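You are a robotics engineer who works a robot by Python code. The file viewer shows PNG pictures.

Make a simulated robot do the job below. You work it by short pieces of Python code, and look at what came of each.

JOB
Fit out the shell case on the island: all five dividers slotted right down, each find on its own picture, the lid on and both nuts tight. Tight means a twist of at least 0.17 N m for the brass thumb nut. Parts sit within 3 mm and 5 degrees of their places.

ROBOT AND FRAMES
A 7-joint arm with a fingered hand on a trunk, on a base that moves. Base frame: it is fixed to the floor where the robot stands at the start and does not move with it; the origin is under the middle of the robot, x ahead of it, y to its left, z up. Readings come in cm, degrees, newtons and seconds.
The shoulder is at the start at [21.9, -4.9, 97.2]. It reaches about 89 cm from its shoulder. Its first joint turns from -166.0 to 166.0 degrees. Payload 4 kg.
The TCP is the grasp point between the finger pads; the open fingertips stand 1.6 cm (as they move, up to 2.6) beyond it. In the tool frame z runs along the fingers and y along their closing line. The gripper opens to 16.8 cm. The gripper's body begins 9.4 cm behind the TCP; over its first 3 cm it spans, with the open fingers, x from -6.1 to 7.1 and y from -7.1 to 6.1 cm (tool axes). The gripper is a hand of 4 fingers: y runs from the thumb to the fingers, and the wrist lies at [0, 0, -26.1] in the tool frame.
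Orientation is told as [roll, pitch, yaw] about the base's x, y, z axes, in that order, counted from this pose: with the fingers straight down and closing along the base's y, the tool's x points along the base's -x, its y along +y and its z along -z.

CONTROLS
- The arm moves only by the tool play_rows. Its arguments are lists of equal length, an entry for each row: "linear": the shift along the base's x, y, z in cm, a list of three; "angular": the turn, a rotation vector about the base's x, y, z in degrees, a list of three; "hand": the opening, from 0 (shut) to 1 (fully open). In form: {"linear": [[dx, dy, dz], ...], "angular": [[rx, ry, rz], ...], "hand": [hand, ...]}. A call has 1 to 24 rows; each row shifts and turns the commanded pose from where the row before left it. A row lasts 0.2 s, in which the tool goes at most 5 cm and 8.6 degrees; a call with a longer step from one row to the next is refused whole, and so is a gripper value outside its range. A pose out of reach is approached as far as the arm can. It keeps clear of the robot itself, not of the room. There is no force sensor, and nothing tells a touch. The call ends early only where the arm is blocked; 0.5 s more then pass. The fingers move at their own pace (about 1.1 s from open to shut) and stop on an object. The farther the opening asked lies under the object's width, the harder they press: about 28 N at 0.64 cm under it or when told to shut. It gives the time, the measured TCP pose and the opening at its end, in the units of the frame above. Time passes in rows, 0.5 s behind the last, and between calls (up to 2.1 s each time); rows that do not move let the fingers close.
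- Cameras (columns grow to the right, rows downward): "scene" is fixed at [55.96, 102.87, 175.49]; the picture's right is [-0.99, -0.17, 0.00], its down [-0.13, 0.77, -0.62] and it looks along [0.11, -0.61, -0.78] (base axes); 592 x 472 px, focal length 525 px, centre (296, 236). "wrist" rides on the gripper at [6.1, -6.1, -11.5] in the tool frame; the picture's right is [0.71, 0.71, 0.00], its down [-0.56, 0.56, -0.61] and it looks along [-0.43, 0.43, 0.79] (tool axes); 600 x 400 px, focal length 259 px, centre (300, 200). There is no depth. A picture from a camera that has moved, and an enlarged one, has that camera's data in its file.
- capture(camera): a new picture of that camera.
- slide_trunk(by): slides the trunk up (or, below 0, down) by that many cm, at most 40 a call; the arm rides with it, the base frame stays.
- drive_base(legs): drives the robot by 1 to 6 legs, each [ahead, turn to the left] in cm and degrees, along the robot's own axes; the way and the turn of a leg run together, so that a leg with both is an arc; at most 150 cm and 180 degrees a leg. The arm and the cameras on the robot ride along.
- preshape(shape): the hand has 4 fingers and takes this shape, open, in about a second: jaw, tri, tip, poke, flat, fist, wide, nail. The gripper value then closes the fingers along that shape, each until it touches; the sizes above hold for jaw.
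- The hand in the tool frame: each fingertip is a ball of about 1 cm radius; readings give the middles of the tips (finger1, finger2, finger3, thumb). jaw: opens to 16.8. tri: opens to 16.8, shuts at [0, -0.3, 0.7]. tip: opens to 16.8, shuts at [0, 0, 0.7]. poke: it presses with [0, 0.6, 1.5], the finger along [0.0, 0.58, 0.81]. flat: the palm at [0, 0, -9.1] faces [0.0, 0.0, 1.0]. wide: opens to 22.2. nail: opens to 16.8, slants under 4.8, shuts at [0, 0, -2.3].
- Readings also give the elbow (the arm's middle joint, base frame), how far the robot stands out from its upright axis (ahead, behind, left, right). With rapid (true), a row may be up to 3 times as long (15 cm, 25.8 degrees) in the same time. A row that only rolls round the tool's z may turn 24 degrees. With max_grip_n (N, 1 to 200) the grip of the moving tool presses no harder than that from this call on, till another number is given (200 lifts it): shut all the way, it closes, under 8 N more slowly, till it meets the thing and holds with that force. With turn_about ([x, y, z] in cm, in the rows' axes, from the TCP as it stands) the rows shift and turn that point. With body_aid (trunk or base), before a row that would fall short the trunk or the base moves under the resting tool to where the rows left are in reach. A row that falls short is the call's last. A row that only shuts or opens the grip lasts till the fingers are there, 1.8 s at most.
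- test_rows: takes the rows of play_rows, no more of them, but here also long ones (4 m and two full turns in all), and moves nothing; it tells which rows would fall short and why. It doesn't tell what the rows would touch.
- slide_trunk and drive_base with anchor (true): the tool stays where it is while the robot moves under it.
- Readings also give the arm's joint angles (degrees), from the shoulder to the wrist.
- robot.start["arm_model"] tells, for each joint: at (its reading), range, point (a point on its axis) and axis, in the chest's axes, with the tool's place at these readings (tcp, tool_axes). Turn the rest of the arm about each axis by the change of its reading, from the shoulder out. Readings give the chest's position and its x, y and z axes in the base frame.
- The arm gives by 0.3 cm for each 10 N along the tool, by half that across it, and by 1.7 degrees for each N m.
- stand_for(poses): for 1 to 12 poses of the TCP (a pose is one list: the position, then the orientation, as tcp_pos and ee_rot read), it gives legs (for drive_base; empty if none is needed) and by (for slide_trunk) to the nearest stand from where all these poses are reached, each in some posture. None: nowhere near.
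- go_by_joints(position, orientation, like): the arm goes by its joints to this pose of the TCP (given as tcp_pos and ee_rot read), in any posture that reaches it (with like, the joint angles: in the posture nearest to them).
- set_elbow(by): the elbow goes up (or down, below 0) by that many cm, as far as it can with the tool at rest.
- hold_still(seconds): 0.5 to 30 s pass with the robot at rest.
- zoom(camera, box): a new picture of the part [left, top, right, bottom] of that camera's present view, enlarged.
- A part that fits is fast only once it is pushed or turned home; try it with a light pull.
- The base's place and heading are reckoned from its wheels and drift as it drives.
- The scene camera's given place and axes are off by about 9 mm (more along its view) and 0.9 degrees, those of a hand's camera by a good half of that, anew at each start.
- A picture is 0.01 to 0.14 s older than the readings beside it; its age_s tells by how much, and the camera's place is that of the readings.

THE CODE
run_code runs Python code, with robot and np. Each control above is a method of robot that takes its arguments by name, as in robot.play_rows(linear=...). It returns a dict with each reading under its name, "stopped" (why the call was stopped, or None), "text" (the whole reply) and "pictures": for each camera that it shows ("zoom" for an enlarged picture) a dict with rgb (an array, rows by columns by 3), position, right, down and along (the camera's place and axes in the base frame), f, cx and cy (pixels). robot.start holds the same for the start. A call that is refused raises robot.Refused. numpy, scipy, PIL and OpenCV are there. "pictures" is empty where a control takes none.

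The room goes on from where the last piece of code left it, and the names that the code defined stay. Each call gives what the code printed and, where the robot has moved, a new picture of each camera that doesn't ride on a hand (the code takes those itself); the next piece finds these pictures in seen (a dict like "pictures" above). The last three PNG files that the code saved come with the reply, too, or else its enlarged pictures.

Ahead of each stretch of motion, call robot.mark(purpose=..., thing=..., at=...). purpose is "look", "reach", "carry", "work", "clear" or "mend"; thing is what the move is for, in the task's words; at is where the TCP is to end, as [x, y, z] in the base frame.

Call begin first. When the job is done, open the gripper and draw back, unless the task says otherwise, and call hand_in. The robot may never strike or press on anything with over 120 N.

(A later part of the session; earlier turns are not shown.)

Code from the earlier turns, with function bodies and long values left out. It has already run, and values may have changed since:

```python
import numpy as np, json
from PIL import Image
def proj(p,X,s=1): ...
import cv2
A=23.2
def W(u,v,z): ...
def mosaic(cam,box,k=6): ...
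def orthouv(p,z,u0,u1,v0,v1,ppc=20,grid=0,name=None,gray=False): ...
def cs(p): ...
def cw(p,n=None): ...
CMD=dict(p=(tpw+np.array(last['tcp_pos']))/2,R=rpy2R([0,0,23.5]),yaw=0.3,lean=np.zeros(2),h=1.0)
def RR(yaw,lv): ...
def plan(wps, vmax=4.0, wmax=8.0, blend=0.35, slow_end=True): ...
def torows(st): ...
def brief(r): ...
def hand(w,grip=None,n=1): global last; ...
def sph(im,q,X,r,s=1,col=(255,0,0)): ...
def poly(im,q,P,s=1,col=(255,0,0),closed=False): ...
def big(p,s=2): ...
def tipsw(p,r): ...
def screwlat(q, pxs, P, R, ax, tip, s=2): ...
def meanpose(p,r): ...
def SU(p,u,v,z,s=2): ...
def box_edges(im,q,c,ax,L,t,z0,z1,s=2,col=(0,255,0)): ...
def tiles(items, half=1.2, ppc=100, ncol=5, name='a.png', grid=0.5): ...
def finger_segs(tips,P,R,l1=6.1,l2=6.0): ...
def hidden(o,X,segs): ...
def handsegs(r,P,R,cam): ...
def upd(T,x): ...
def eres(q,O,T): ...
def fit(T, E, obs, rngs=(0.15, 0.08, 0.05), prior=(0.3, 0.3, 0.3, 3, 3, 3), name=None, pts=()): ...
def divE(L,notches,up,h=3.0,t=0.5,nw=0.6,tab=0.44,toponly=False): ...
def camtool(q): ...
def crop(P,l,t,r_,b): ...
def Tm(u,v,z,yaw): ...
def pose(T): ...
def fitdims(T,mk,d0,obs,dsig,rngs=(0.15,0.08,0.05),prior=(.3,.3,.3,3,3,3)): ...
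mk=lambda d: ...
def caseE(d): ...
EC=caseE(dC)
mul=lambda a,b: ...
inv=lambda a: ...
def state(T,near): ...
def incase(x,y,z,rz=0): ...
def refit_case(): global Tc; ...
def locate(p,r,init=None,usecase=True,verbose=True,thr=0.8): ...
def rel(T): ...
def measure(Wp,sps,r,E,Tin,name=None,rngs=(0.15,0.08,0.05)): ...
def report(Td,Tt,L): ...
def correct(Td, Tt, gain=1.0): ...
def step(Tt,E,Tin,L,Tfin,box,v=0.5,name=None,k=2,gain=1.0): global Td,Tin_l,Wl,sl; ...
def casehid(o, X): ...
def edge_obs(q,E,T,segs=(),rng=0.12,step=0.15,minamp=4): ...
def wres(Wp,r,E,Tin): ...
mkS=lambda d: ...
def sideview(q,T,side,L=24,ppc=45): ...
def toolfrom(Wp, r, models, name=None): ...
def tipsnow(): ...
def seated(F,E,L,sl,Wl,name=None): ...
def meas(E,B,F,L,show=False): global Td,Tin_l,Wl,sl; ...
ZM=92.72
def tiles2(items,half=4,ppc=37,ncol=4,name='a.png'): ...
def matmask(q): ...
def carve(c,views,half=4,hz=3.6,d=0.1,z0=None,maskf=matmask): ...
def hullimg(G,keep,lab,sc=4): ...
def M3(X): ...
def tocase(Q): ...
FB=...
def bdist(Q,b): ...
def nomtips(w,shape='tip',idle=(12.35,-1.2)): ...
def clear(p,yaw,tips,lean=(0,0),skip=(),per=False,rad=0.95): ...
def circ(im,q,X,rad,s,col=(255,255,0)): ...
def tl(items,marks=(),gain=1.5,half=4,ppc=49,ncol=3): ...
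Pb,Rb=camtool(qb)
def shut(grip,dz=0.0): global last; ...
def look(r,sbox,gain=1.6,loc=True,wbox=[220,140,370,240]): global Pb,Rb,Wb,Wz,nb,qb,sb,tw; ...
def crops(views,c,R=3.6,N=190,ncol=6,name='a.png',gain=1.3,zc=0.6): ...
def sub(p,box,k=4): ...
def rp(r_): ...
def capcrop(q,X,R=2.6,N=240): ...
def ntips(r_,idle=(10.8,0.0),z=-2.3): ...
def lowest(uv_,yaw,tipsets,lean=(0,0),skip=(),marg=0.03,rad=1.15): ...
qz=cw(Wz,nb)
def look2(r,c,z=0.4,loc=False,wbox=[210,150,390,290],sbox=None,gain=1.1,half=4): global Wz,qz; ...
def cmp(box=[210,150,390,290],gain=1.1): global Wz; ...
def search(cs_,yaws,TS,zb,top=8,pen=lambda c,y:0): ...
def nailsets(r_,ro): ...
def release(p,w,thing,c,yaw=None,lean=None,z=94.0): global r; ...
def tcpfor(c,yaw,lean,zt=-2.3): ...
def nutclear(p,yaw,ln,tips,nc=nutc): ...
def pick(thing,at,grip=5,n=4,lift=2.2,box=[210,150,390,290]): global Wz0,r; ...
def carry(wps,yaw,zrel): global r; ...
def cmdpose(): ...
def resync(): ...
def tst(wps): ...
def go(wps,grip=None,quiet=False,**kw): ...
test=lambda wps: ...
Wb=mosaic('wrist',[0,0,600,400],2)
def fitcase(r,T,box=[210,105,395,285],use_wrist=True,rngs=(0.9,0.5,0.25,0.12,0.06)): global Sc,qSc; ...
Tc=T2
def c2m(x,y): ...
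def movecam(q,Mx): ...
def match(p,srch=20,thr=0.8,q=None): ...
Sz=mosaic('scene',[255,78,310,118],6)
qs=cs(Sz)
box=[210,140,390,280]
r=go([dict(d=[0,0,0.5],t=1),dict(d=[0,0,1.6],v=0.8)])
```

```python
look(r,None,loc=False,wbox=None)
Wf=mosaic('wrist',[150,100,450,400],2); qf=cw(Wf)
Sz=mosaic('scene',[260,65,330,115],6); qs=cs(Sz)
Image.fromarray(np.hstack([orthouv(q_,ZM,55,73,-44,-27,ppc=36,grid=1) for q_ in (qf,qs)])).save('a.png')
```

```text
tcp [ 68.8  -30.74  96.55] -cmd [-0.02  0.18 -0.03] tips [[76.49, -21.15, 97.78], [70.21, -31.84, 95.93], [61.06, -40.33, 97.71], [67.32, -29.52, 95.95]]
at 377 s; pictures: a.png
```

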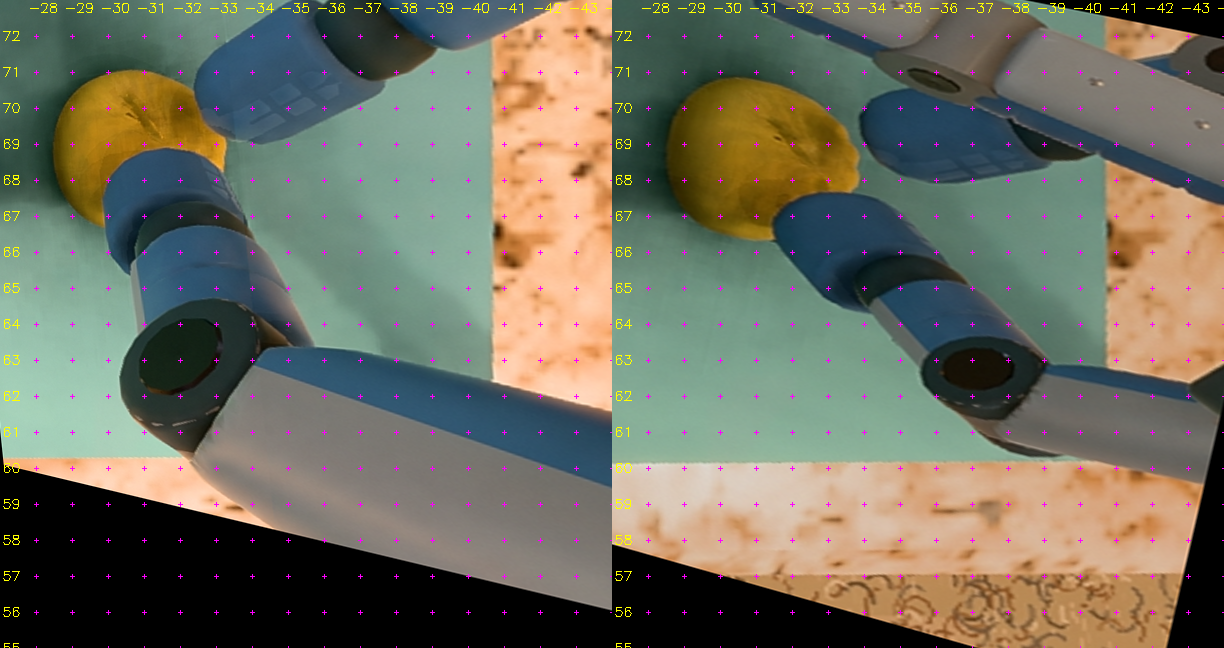

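```python
robot.mark(purpose='mend',thing='cockle',at=W(62.65,-38.3,94.72).tolist())
r=go([dict(p=[70.2,-29.1,96.4],w=2.6,t=3),dict(p=[70.2,-29.1,94.75],v=0.8),dict(p=[69.4,-30.05,94.72],v=0.7),dict(p=[64,-36.7,94.72],yaw=-134,v=1.3),dict(p=[63.15,-37.8,94.72],yaw=-135,v=0.7)],grip=20)
look2(r,(62,-39),z=0.05,half=4,wbox=[210,170,390,310])
```

```text
t 380.6 stopped None tcp [ 63.2  -37.85  94.59] err [ 0.05 -0.05 -0.13] roterr [ 0.   -0.28  0.3 ] grip 2.59 
  tips [[12.37, 0.03, -1.28], [0.0, 2.31, 0.72], [-12.45, 0.06, -1.26], [-0.06, -2.26, 0.67]] q [28.7, 31.6, 6.7, 122.2, -0.3, 50.9, -14.9] trunk 0.2
tcp [ 63.07 -37.7   94.74] -cmd [-0.08  0.1   0.02] tips [[71.8, -28.94, 96.09], [64.71, -39.32, 94.02], [54.33, -46.57, 95.93], [61.42, -36.14, 94.06]]
at 381 s; pictures: scene, a.png
```

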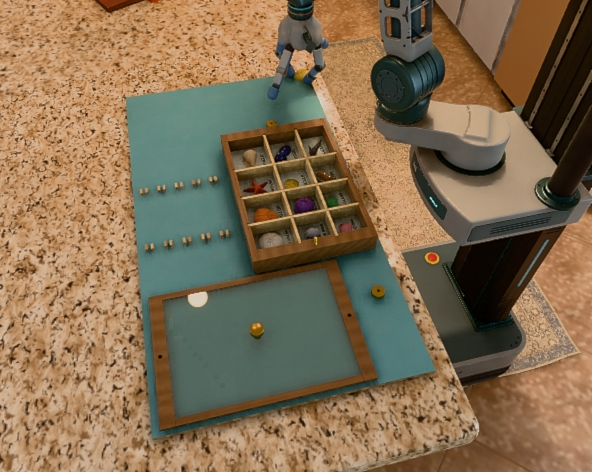

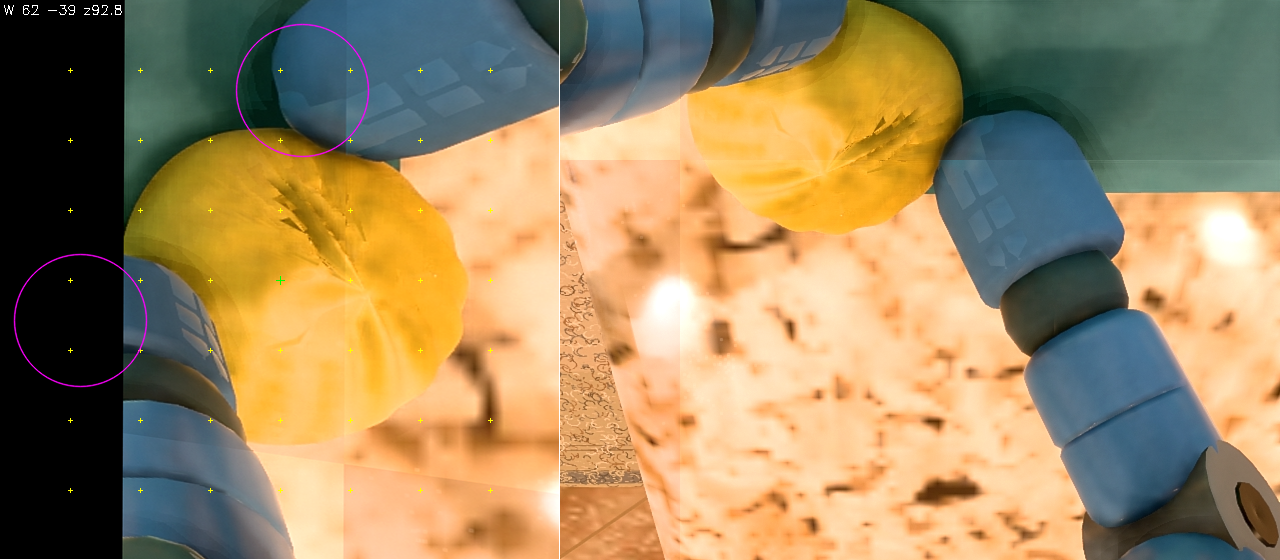

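```python
r=go([dict(p=[62.75,-38.3,94.72],v=0.4)])
robot.mark(purpose='reach',thing='cockle',at=W(61.58,-39.55,94.1).tolist())
r=go([dict(w=5.3,t=2),dict(p=[61.58,-39.55,94.75],v=0.9),dict(p=[61.58,-39.55,94.1],v=0.4)])
look2(r,(61.5,-39.5),z=0.05,half=4,wbox=[210,140,390,280])
```

```text
t 381.6 stopped None tcp [ 62.82 -38.28  94.76] err [0.07 0.02 0.04] roterr [-0.07 -0.21  0.3 ] grip 2.48 
  tips [[12.37, 0.03, -1.28], [-0.02, 2.16, 0.69], [-12.45, 0.06, -1.26], [-0.04, -2.15, 0.72]] q [29.3, 31.7, 6.9, 121.9, -0.3, 51.0, -15.7] trunk 0.2
t 384.0 stopped None tcp [ 61.69 -39.55  94.21] err [0.11 0.   0.11] roterr [-0.07 -0.21  0.3 ] grip 5.15 
  tips [[12.37, 0.03, -1.28], [-0.01, 3.6, 0.64], [-12.45, 0.06, -1.26], [-0.05, -3.62, 0.69]] q [31.1, 32.1, 8.0, 121.8, -0.3, 50.0, -17.9] trunk 0.2
tcp [ 61.63 -39.39  94.04] -cmd [ 0.05  0.16 -0.06] tips [[70.36, -30.63, 95.36], [64.19, -41.94, 93.42], [52.9, -48.27, 95.26], [59.03, -36.88, 93.33]]
at 384 s; pictures: scene, a.png
```

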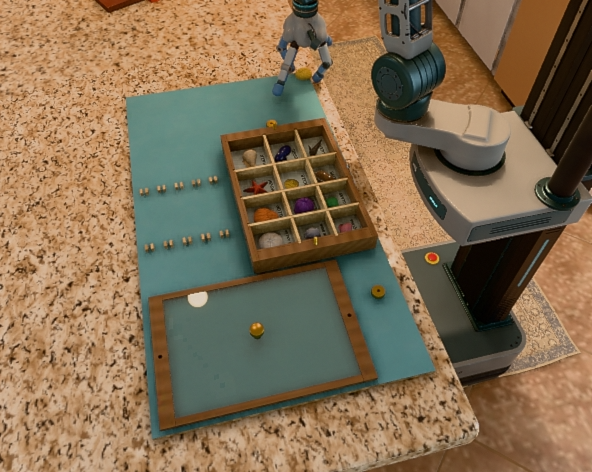

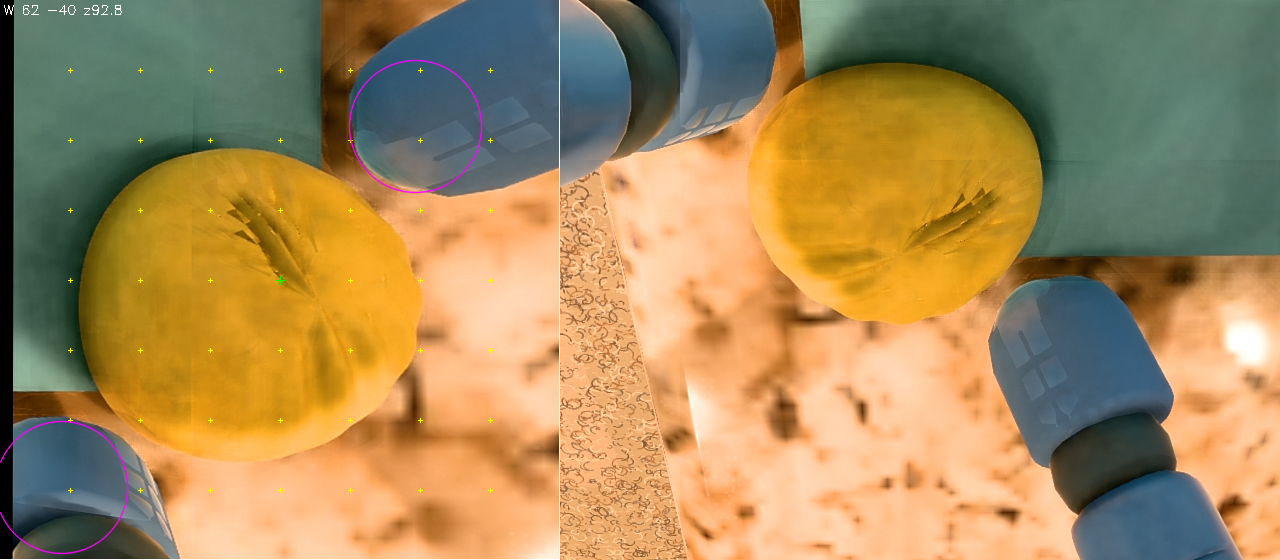

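```python
r=hand(0,grip=5,n=4)
Wz0=mosaic('wrist',box,4)
robot.mark(purpose='carry',thing='cockle',at=W(72.8,-2.05,97.8).tolist())
r=go([dict(d=[0,0,0.5],t=1),dict(d=[0.3,0.3,1.5],v=0.8)])
cmp(box)
```

```text
t 385.9 stopped None tcp [ 61.69 -39.53  94.21] err [0.11 0.02 0.11] roterr [-0.07 -0.21  0.3 ] grip 3.87 
  tips [[10.68, 0.06, 0.0], [-0.01, 2.82, 0.66], [-10.9, -0.01, -0.06], [0.01, -2.85, 0.6]] q [31.1, 32.1, 8.0, 121.8, -0.3, 50.0, -17.9] trunk 0.2
t 387.1 stopped None tcp [ 62.11 -39.15  96.04] err [ 0.23  0.1  -0.06] roterr [-0.07 -0.21  0.3 ] grip 3.8 
  tips [[10.93, 0.02, -0.19], [0.02, 2.87, 0.67], [-10.86, 0.06, -0.17], [-0.04, -2.9, 0.74]] q [30.6, 31.8, 5.7, 120.3, -0.3, 53.8, -17.2] trunk 0.2
at 387 s; pictures: scene, a.png
```

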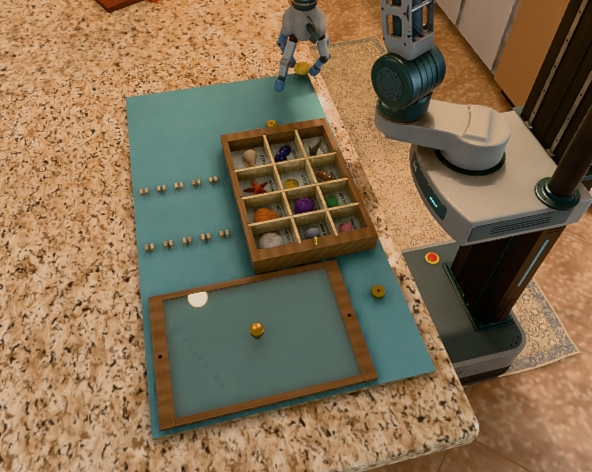

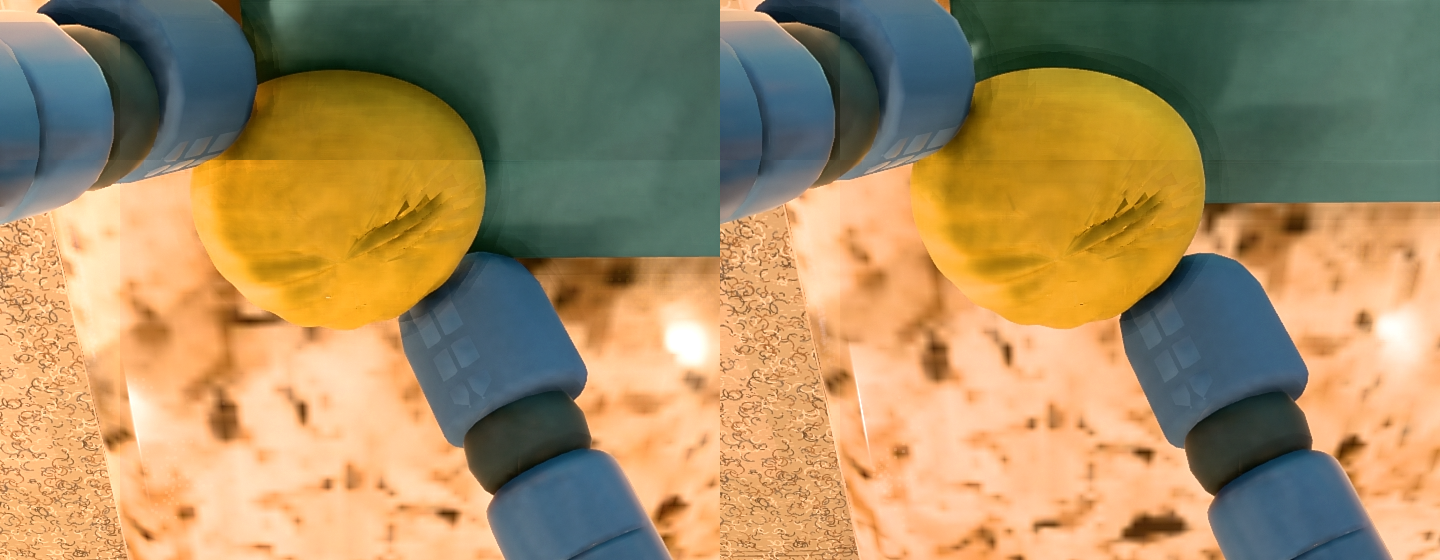

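```python
cmp(box); FB.pop('cockle')
TS=[r['fingertips'],nomtips(4.4,'tip'),nomtips(4.1,'tip',(11.5,-0.6))]
search([(72.55,-2.1),(72.7,-2.1),(72.85,-2.1)],[-142,-139,-136,-133],TS,-1.35,top=8)
```

```text
yaw -139 (72.7, -2.1) z 97.25 drop 2.37 score 2.37 [('scallop_in', 1.39), ('S-6', 0.23), ('wall-u', 0.55), ('S2', 0.22)] 0.05
yaw -139 (72.55, -2.1) z 97.38 drop 2.50 score 2.50 [('scallop_in', 1.51), ('S-6', 0.29), ('wall-u', 0.48), ('L-5', 0.13)] 0.05
yaw -136 (72.7, -2.1) z 97.41 drop 2.53 score 2.53 [('scallop_in', 1.55), ('L3', 0.19), ('wall-u', 0.96), ('L-5', 0.18)] 0.04
yaw -142 (72.55, -2.1) z 97.47 drop 2.59 score 2.59 [('S2', 1.53), ('S-6', 0.24), ('wall-u', 0.25), ('S2', 0.22)] 0.04
yaw -142 (72.7, -2.1) z 97.47 drop 2.59 score 2.59 [('S2', 1.52), ('S-6', 0.24), ('wall-u', 0.37), ('S2', 0.22)] 0.04
yaw -142 (72.85, -2.1) z 97.47 drop 2.59 score 2.59 [('S2', 1.52), ('S-6', 0.24), ('wall-u', 0.49), ('S2', 0.22)] 0.04
yaw -139 (72.85, -2.1) z 97.50 drop 2.62 score 2.62 [('scallop_in', 1.64), ('L3', 0.19), ('wall-u', 0.8), ('S2', 0.33)] 0.05
yaw -136 (72.55, -2.1) z 97.66 drop 2.78 score 2.78 [('scallop_in', 1.8), ('L3', 0.42), ('wall-u', 0.95), ('L-5', 0.13)] 0.04
at 387 s; pictures: a.png
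```

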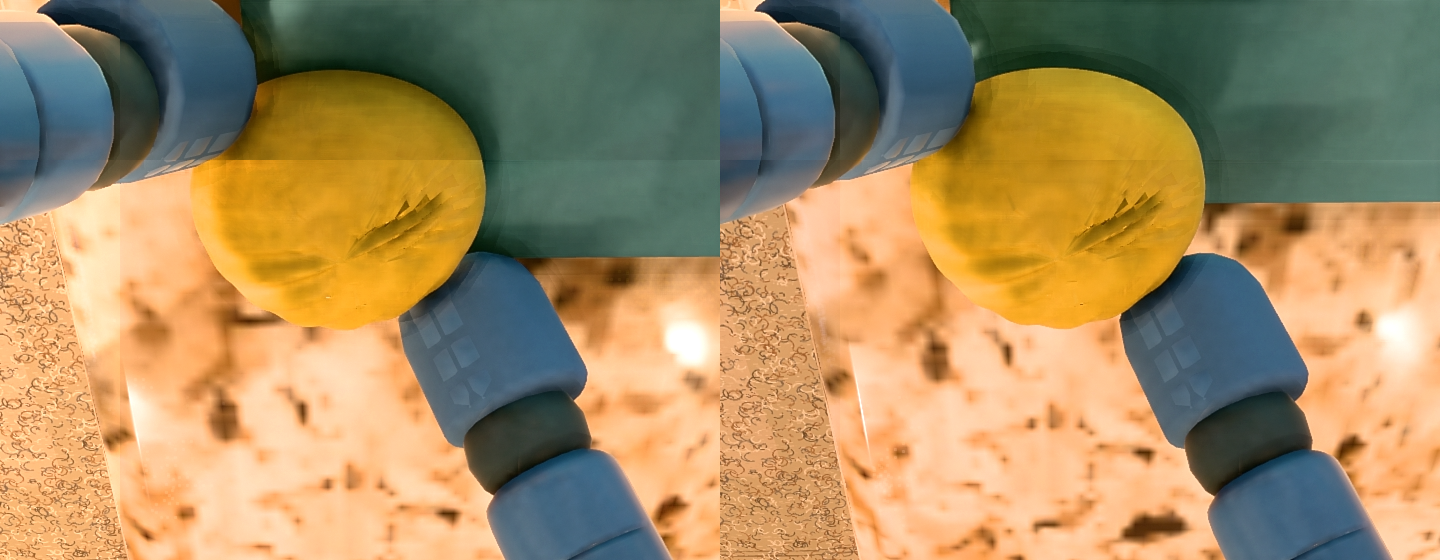

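```python
r=go([dict(p=[63.2,-35.5,100.0],v=2.5),dict(p=[66,-25,100.7]),dict(p=[72.2,-4.5,100.4],yaw=-138),dict(p=[72.85,-2.15,99.3],v=2)])
look(r,None,wbox=None); Image.fromarray(cv2.resize(Wb['rgb'],(1200,660))).save('w.png')
print(clear(M3(Pb)*[1,1,0]+[0,0,97.35],-138,nomtips(4.4,'tip'),per=True,rad=1.15))
```

```text
t 390.2 stopped None tcp [72.68 -1.9  99.37] err [-0.17  0.25  0.07] roterr [-0.21  0.08  0.5 ] grip 3.88 
  tips [[10.6, -0.03, 0.07], [0.02, 2.87, 0.67], [-10.59, 0.04, 0.13], [0.01, -2.89, 0.59]] q [-17.4, 27.1, -12.2, 132.5, 0.4, 59.8, 37.8] trunk 0.2
locate 18 164 [ 0.03 -0.06 -0.06 -0.04  0.06  0.01] sd [0.006, 0.009, 0.007, 0.024, 0.012, 0.011]
tcp [72.6  -1.93 99.29] -cmd [-0.25  0.22 -0.01] tips [[80.39, 5.25, 99.18], [74.55, -4.04, 98.62], [64.82, -9.12, 99.2], [70.65, 0.2, 98.7]]
[('wall+u', 1.92), ('L3', 0.18), ('wall-u', 0.74), ('S2', -0.02)]
at 390 s; pictures: scene, w.png
```

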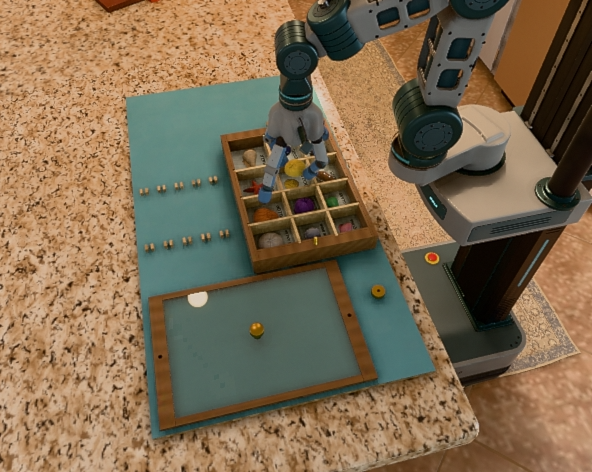

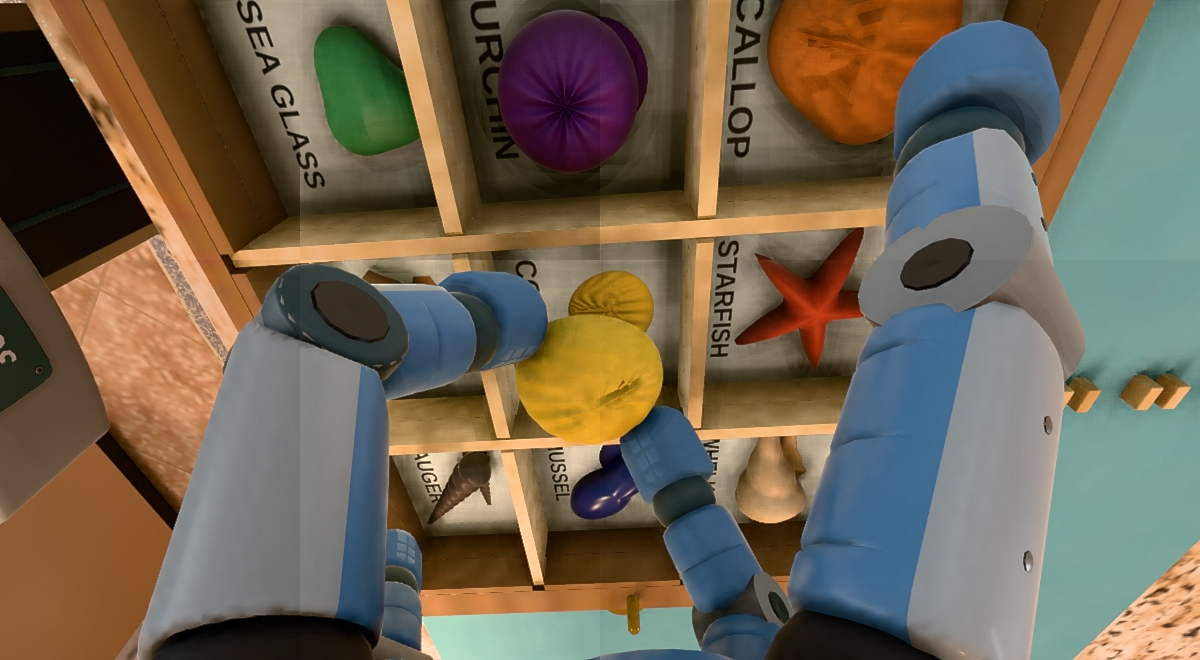

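```python
robot.mark(purpose='carry',thing='cockle',at=W(72.93,-2.28,97.35).tolist())
release([72.93,-2.28,97.35],4.45,'cockle',(73,-2),z=93.7)
```

```text
t 391.1 stopped None tcp [72.84 -2.14 97.32] err [-0.09  0.14 -0.03] roterr [-0.13  0.15  0.5 ] grip 3.92 
  tips [[11.04, -0.11, -0.21], [0.02, 2.87, 0.67], [-11.5, 0.06, -0.47], [0.01, -2.89, 0.59]] q [-17.2, 27.0, -9.7, 134.6, 0.3, 55.2, 37.7] trunk 0.2
t 392.4 stopped None tcp [72.84 -2.14 97.34] err [-0.09  0.14 -0.01] roterr [-0.13  0.15  0.5 ] grip 4.19 
  tips [[12.05, 0.0, -0.95], [0.02, 3.15, 0.71], [-12.11, -0.04, -0.99], [-0.02, -3.1, 0.72]] q [-17.2, 27.1, -9.7, 134.6, 0.3, 55.2, 37.7] trunk 0.2
locate 13 143 [-0.11 -0.09  0.02 -0.06  0.06  0.04] sd [0.023, 0.01, 0.01, 0.036, 0.06, 0.034]
tcp [72.8  -2.09 97.29] -cmd [-0.13  0.19 -0.06] tips [[81.68, 6.05, 98.2], [74.94, -4.4, 96.57], [63.85, -10.25, 98.31], [70.69, 0.18, 96.57]]
at 392 s; pictures: scene, a.png
```

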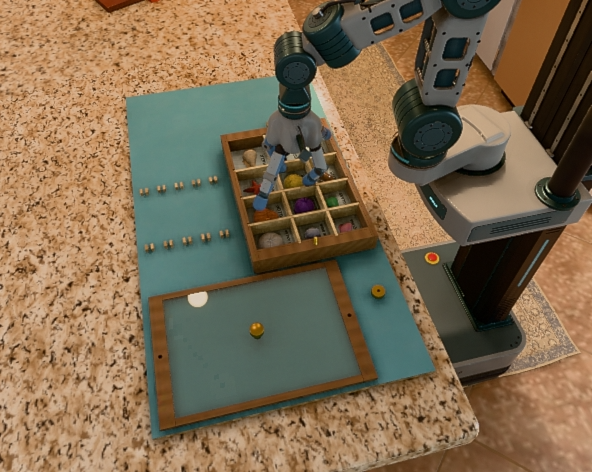

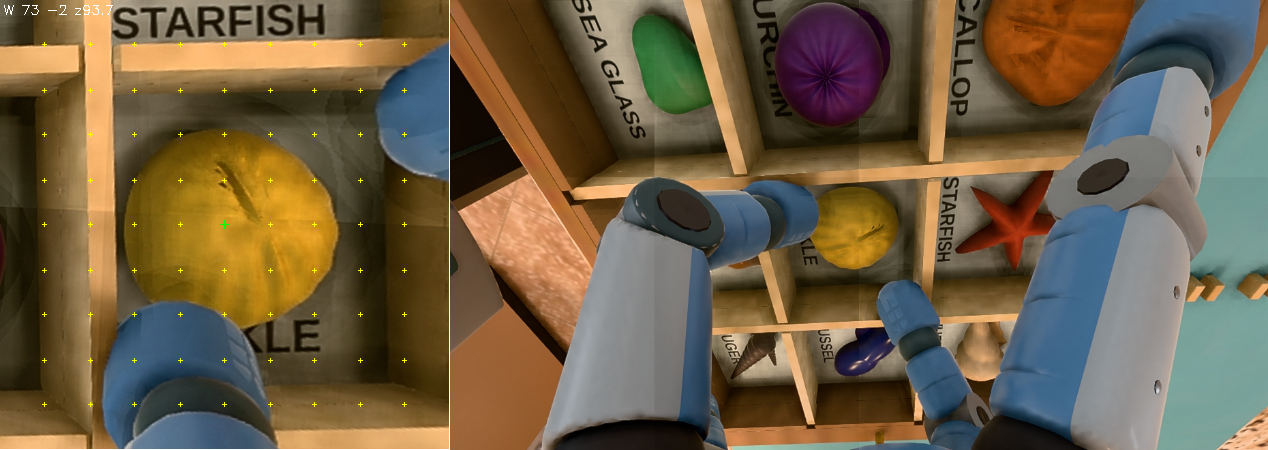

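```python
FB['cockle_in']=(70.7,75.1,-4.2,0.2,95.4)
SL=mosaic('scene',[135,225,400,440],6); qL=cs(SL)
Image.fromarray(cv2.resize(SL['rgb'],None,fx=0.8,fy=0.8,interpolation=cv2.INTER_AREA)).save('a.png')
Image.fromarray(np.clip(orthouv(qL,93.45,62,107,15,45,ppc=26,grid=2)*1.3,0,255).astype(np.uint8)).save('b.png')
print(EC[:6])
```

```text
[((np.float64(-15.036722397449124), np.float64(10.77048041032361), 0), (np.float64(-6.400288595872934), np.float64(10.77048041032361), 0), [(0, 0, -1)]), ((np.float64(-5.810564887627927), np.float64(10.77048041032361), 0), (np.float64(1.413207674607983), np.float64(10.77048041032361), 0), [(0, 0, -1)]), ((np.float64(2.00293138285299), np.float64(10.77048041032361), 0), (np.float64(8.42444445339278), np.float64(10.77048041032361), 0), [(0, 0, -1)]), ((np.float64(9.014168161637787), np.float64(10.77048041032361), 0), (np.float64(15.036722397449124), np.float64(10.77048041032361), 0), [(0, 0, -1)]), ((np.float64(-6.400288595872934), np.float64(10.77048041032361), 0), (np.float64(-6.400288595872934), np.float64(11.2200794419835), 0), [(0, 0, -1)]), ((np.float64(-5.810564887627927), np.float64(10.77048041032361), 0), (np.float64(-5.810564887627927), np.float64(11.2200794419835), 0), [(0, 0, -1)])]
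at 392 s; pictures: a.png, b.png
```

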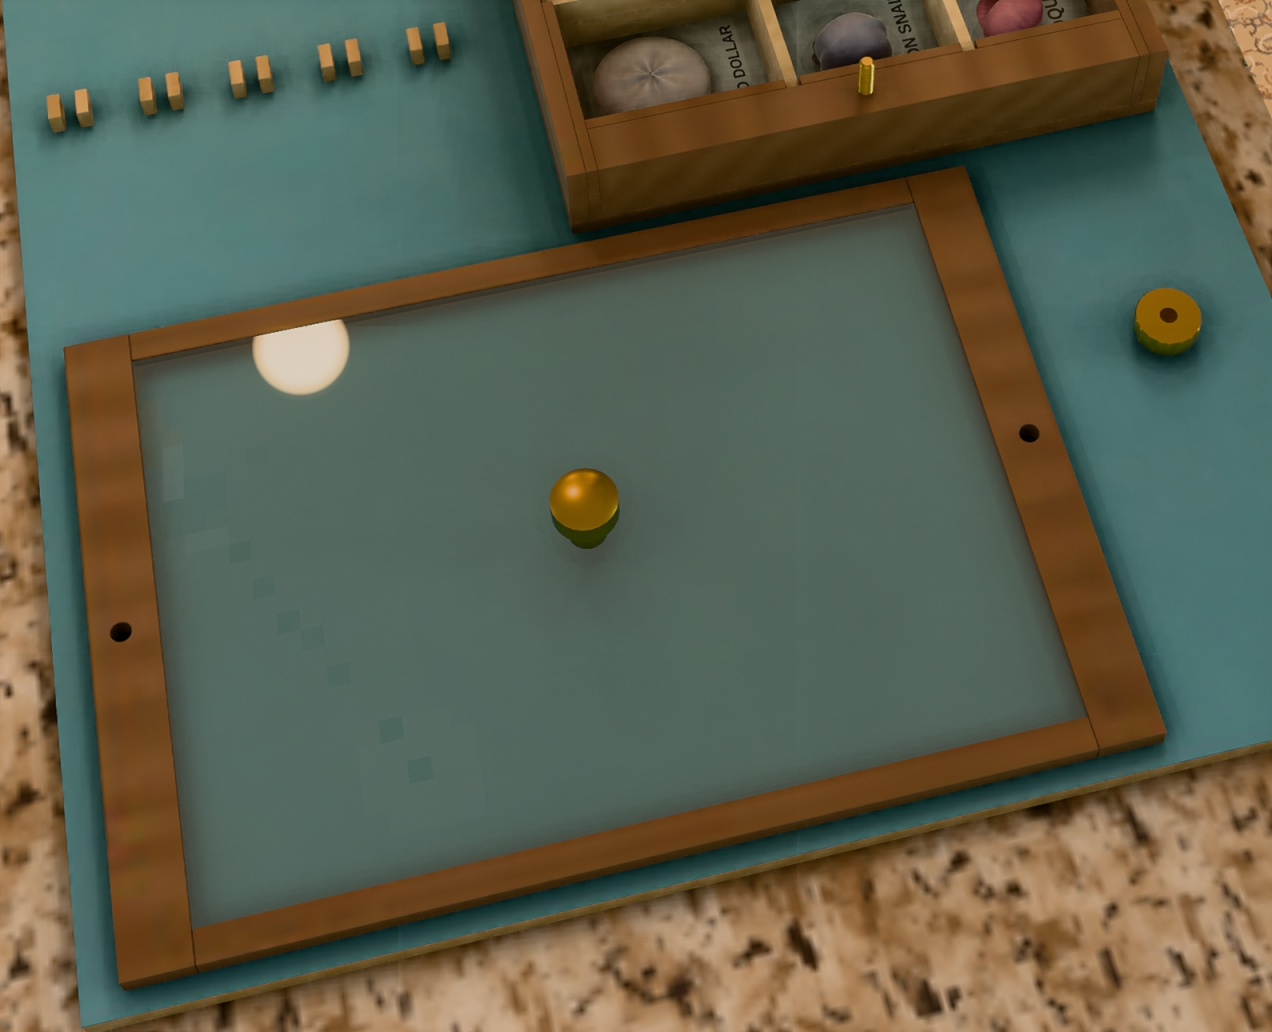

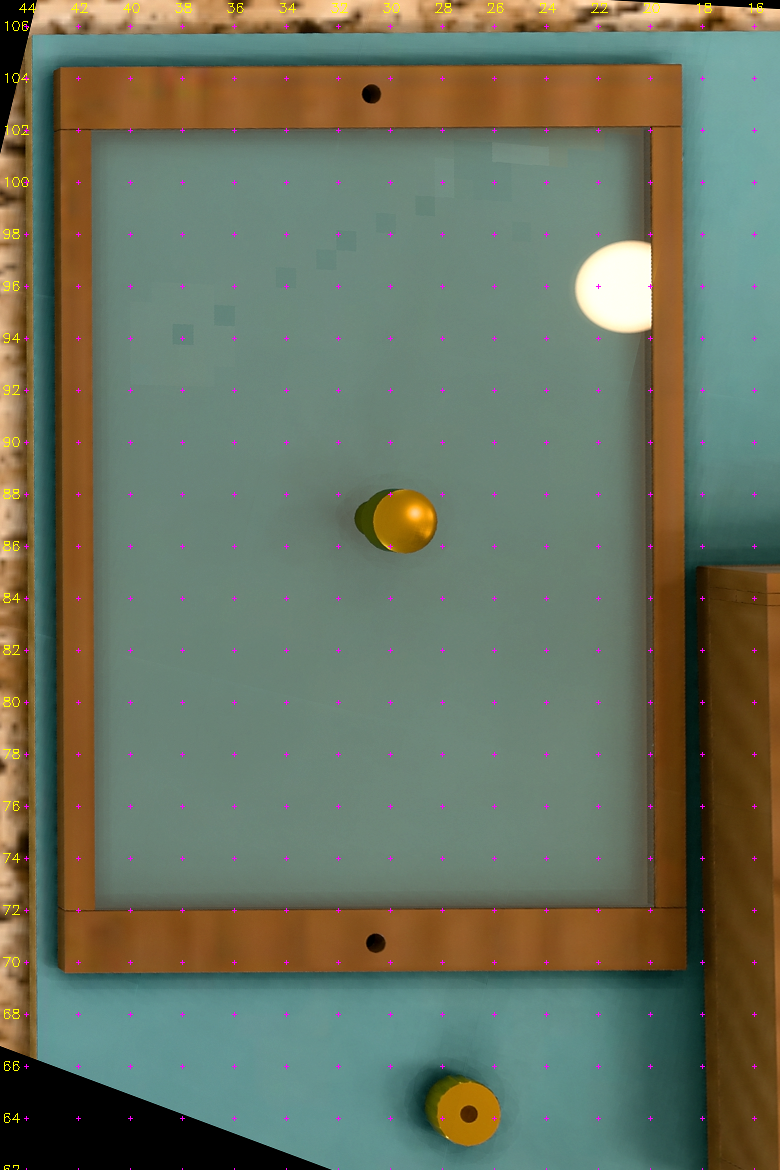

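```python
def crop1(q,X,R,N=400,gain=1.5,grid=True):
    o=np.array(q['position']); d=X-o; d/=np.linalg.norm(d); e1=np.cross(d,[0,0,1.]); e1/=np.linalg.norm(e1); e2=np.cross(d,e1)
    g=(np.arange(N)+.5-N/2)*2*R/N; P_=X+g[None,:,None]*e1+g[:,None,None]*e2
    px=proj(q,P_).astype(np.float32); im=cv2.remap(np.asarray(q['rgb']).astype(np.uint8),px[...,0]-.5,px[...,1]-.5,cv2.INTER_CUBIC)
    im=np.clip(im*gain,0,255).astype(np.uint8); cv2.putText(im,'el%.1f'%np.degrees(np.arcsin(-d[2])),(2,12),0,0.45,(255,255,255),1)
    if grid:
        for a in np.arange(-np.floor(R*2)/2,R,0.5):
            for b in np.arange(-np.floor(R*2)/2,R,0.5): cv2.drawMarker(im,(int(round(N/2+a*N/2/R-.5)),int(round(N/2+b*N/2/R-.5))),(255,0,255) if (a or b) else (0,255,0),cv2.MARKER_CROSS,3 if (a or b) else 9,1)
    return im
ims=[crop1(qL,W(87.07,30.65,93.45),2.5),crop1(qL,W(70.72,30.57,93.45),1.0),crop1(qL,incase(-16.33,0,0)[1] if M3(incase(-16.33,0,0)[1])[1]>0 else incase(16.33,0,0)[1],1.5),crop1(qL,W(64.25,27.3,ZM),2.0),crop1(qL,W(69.7,42.5,93.45),1.5),crop1(qL,W(104.4,42.7,93.45),1.5)]
Image.fromarray(np.vstack([np.hstack(ims[:3]),np.hstack(ims[3:])])).save('a.png')
print(M3(incase(16.33,0,0)[1]),M3(incase(-16.33,0,0)[1])); print([e for e in EC if abs(e[0][0])>17 or abs(e[0][1])>11.9])
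```

```text
[73.25 16.45 96.71] [ 73.91 -16.2   96.68]
[((np.float64(-17.423358995666284), np.float64(11.961113596848303), 0), (np.float64(17.423358995666284), np.float64(11.961113596848303), 0), [(0, 0, -1)]), ((np.float64(17.423358995666284), np.float64(-11.961113596848303), 0), (np.float64(17.423358995666284), np.float64(11.961113596848303), 0), [(0, 0, -1)]), ((np.float64(-17.423358995666284), np.float64(-11.961113596848303), 0), (np.float64(17.423358995666284), np.float64(-11.961113596848303), 0), [(0, 0, -1)]), ((np.float64(-17.423358995666284), np.float64(-11.961113596848303), 0), (np.float64(-17.423358995666284), np.float64(11.961113596848303), 0), [(0, 0, -1)])]
at 392 s; pictures: a.png
```

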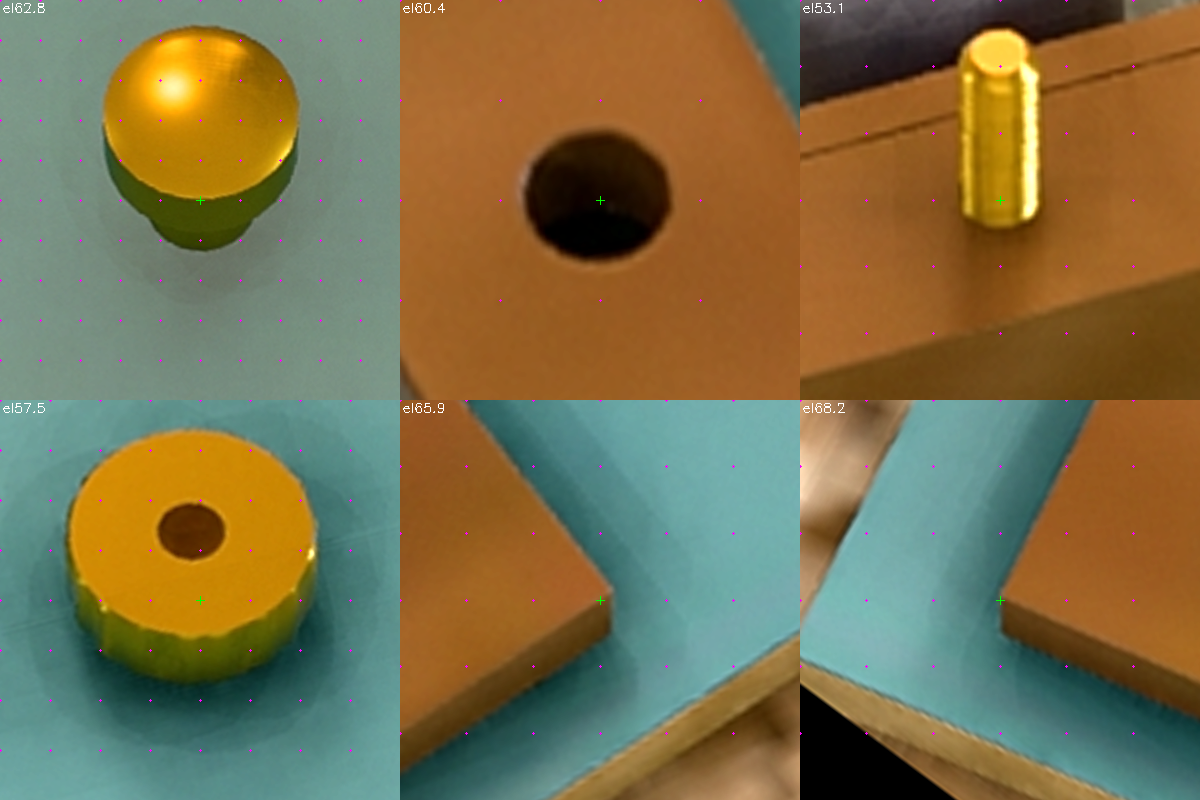

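```python
def ring(c,rad,z,ns,n=12): 
    th=np.linspace(0,2*np.pi,n+1); k=1/np.cos(np.pi/n)**(2/3)
    return [((c[0]+k*rad*np.cos(a),c[1]+k*rad*np.sin(a),z),(c[0]+k*rad*np.cos(b),c[1]+k*rad*np.sin(b),z),ns) for a,b in zip(th[:-1],th[1:])]
def mklid(d):
    a,b,ai,bi,t,hx,hr=d; up=(0,0,-1); E=[]
    for s in (1,-1):
        E+=[((-a,s*b,0),(a,s*b,0),[up]),((s*a,-b,0),(s*a,b,0),[up]),((-ai,s*bi,0),(ai,s*bi,0),[up]),((s*ai,-bi,0),(s*ai,bi,0),[up])]
        E+=[((-a,s*b,t),(a,s*b,t),[(0,s,0)]),((s*a,-b,t),(s*a,b,t),[(s,0,0)])]
        E+=ring((s*hx,0),hr,0,[up])
    return E
_casehid=casehid; casehid=lambda o,X: np.zeros(len(X),bool)
TL=Tm(87.08,30.65,93.42,0.3)
TL,dL=fitdims(TL,mklid,np.array([17.423,11.961,15.03,10.77,0.7,16.33,0.36]),[(qL,[],None)],np.array([.003,.003,.1,.1,.1,.1,.1]),rngs=(0.2,0.12,0.08,0.05),prior=(.5,.5,.3,.05,.05,3))
EL=mklid(dL); print(pose(TL))
TL,_=fit(TL,EL,[(qL,[],None)],rngs=(0.05,),name='f'); print(pose(TL))
```

```text
dims [17.423, 11.962, 15.051, 10.783, 0.734, 16.332, 0.366] sd [0.003, 0.011, 0.021, 0.04, 0.034, 0.017, 0.003, 0.003, 0.005, 0.006, 0.018, 0.006, 0.003] med 0.0007558843232747082
pos [87.053, 30.633, 93.448] yaw 0.29 x-slope 0.00 y-slope 0.02
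fit dx [-0.    0.   -0.   -0.01  0.    0.  ] sd [0.003, 0.006, 0.011, 0.031, 0.047, 0.021] n [1748] med [0.004]
pos [87.053, 30.634, 93.449] yaw 0.29 x-slope 0.00 y-slope 0.03
at 392 s; pictures: f0.png
```

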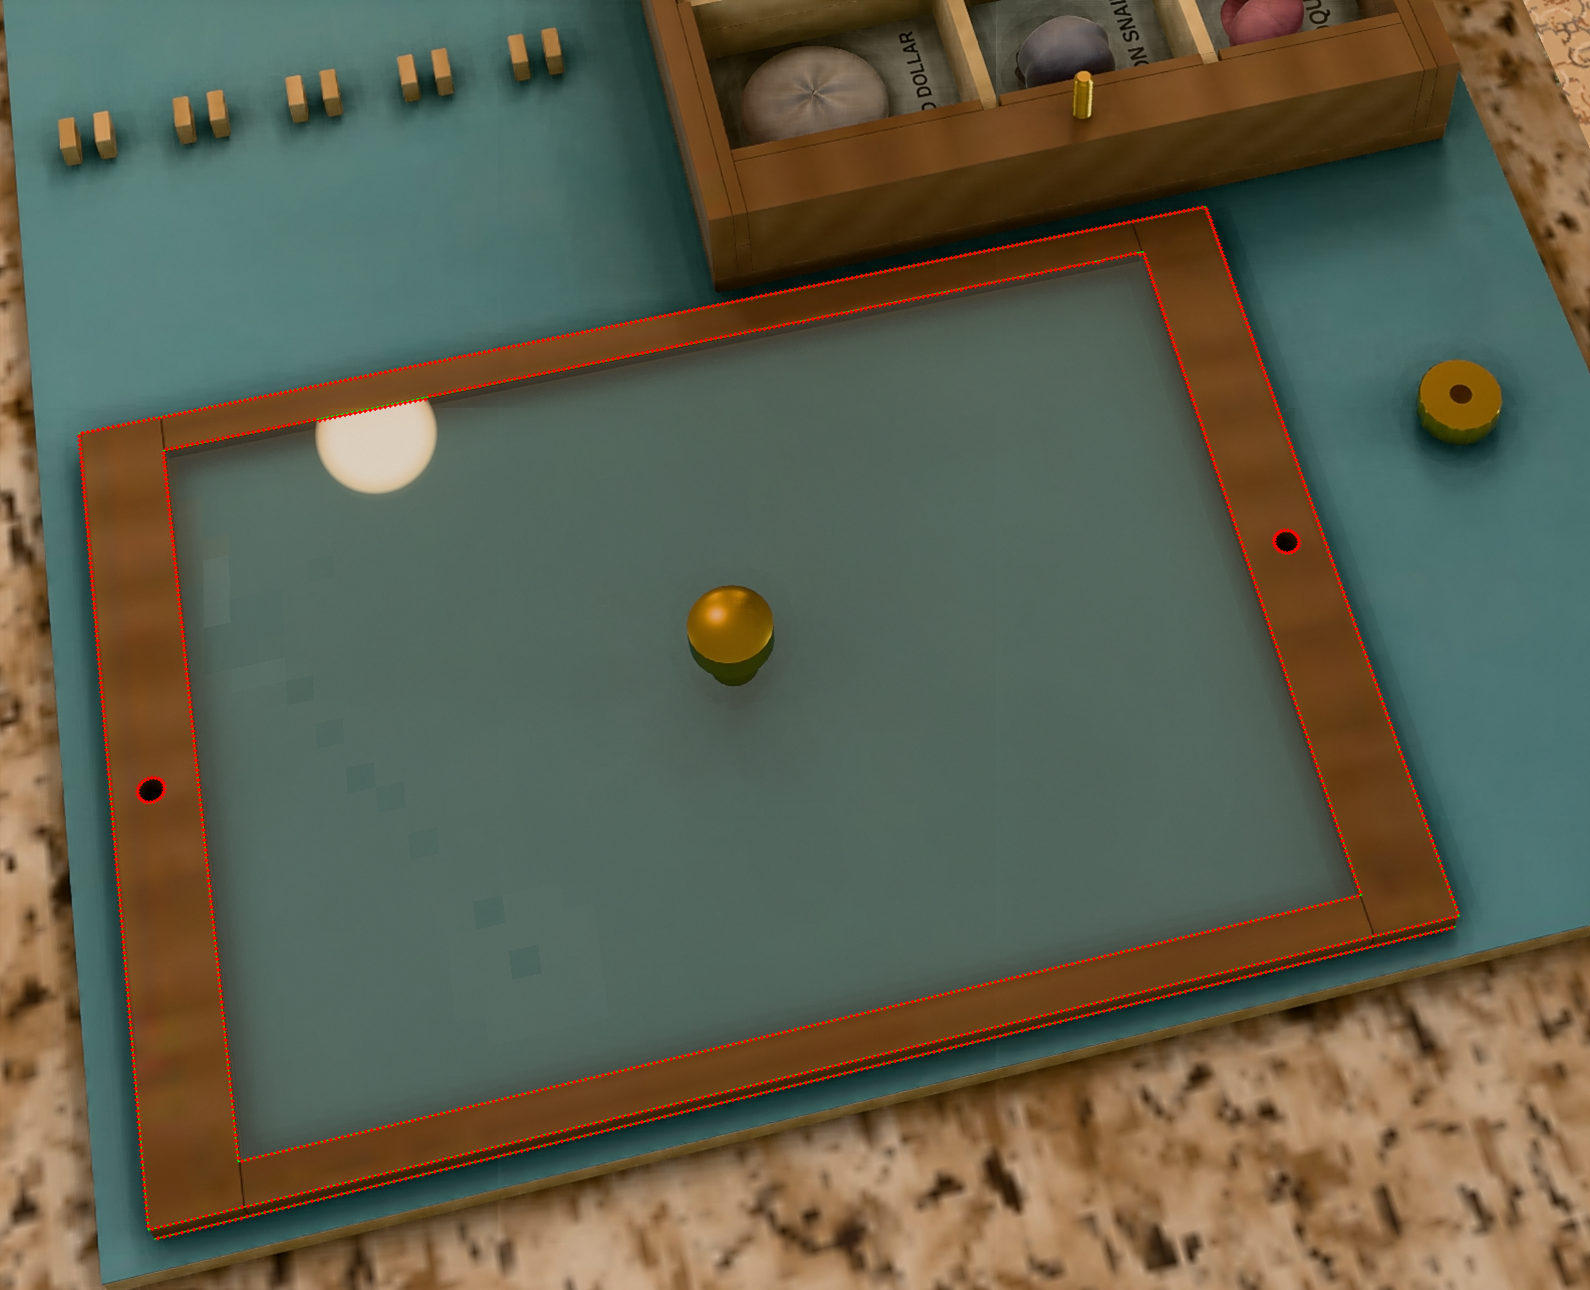

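```python
K=M3(TL[1]); print(K)
dr=np.array([87.05-48.6,30.63+7.7]); dr/=np.linalg.norm(dr)
for yaw in (-135,-45):
  for l in (0,1,2,3,4,6):
    print(yaw,l,[tst([dict(p=[80,15,100.5],yaw=yaw),dict(p=[K[0]-1,K[1]-1,100],lean=l*dr),dict(p=[K[0],K[1],z],v=1)])[0] for z in (95.65,98,100,102,103)])
print(robot.stand_for(poses=[list(W(K[0],K[1],102.5))+[0,0,-135+A]]))
```

```text
[87.05 30.63 93.45]
-135 0 [True, True, True, True, True]
-135 1 [True, True, True, True, True]
-135 2 [True, True, True, True, True]
-135 3 [True, True, True, True, True]
-135 4 [True, True, True, True, True]
-135 6 [True, True, True, True, True]
-45 0 [True, True, True, True, True]
-45 1 [True, True, True, True, True]
-45 2 [True, True, True, True, True]
-45 3 [True, True, True, True, True]
-45 4 [True, True, True, True, True]
-45 6 [True, True, True, True, True]
{'stopped': None, 'text': 'legs: []\nby: 0.0', 'legs': [], 'by': 0.0, 'pictures': {}}
at 392 s; pictures: scene
```

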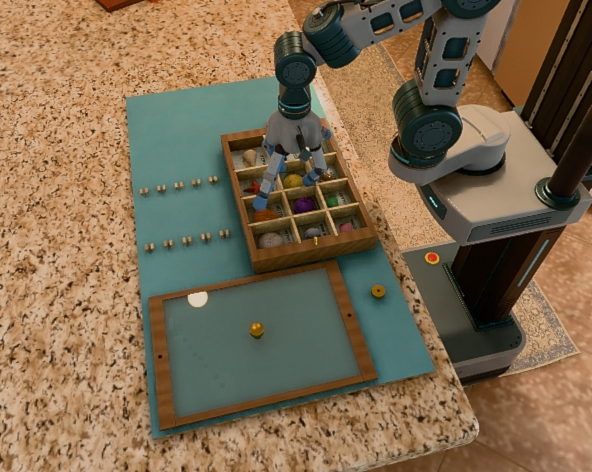

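```python
robot.mark(purpose='reach',thing='lid',at=W(K[0],K[1],95.65).tolist())
r=go([dict(p=[72.93,-2.28,99.8],v=2.0),dict(p=[75,2.5,100.7]),dict(p=[86.3,29,100.3],yaw=-135),dict(p=[K[0],K[1],99.8],v=2)],grip=200)
r=robot.preshape(shape='jaw'); CMD['h']=1.0; last=r; brief(r)
r=go([dict(p=[K[0],K[1],99.2],w=3.8,t=5),dict(p=[K[0],K[1],98.2],t=3)])
look(r,None,loc=False,wbox=None); Image.fromarray(cv2.resize(Wb['rgb'],(1200,660))).save('w.png')
Tc2=fitcase(r,Tc,rngs=(0.25,0.12,0.06))
```

```text
t 395.8 stopped None tcp [87.14 30.72 99.96] err [0.08 0.08 0.16] roterr [ 0.   -0.14  0.2 ] grip 4.19 
  tips [[12.42, -0.12, -1.25], [0.02, 3.15, 0.71], [-12.4, -0.01, -1.32], [-0.02, -3.1, 0.72]] q [-37.3, 7.7, 37.0, 66.3, 0.4, 76.6, 74.3] trunk 0.2
t 396.7 stopped None tcp [87.14 30.72 99.97] err [0.08 0.08 0.17] roterr [ 0.   -0.14  0.2 ] grip 16.77 
  tips [[9.42, 0.02, 0.69], [0.04, 9.3, 0.73], [-9.42, -0.04, 0.56], [0.01, -9.3, 0.69]] q [-37.2, 7.7, 37.0, 66.3, 0.4, 76.6, 74.3] trunk 0.2
t 399.4 stopped None tcp [87.2  30.64 98.12] err [ 0.15  0.   -0.08] roterr [ 0.   -0.14  0.2 ] grip 4.03 
  tips [[2.99, -0.03, 0.74], [-0.07, 3.02, 0.53], [-2.97, -0.01, 0.7], [-0.02, -2.91, 0.73]] q [-37.3, 7.9, 37.6, 68.7, 0.4, 73.5, 74.2] trunk 0.2
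tcp [86.94 30.71 98.17] -cmd [-0.11  0.08 -0.03] tips [[89.03, 32.86, 97.44], [89.04, 28.54, 97.64], [84.85, 28.61, 97.46], [84.87, 32.75, 97.44]]
fit dx [-0. -0.  0.  0.  0.  0.] sd [0.004, 0.003, 0.003, 0.01, 0.008, 0.013] n [773] med [0.005]
pos [73.578, 0.125, 96.698] yaw -88.83 x-slope 0.05 y-slope -0.01 -> pos [73.576, 0.124, 96.698] yaw -88.84 x-slope 0.05 y-slope -0.01
at 399 s; pictures: scene, w.png, f0.png
```

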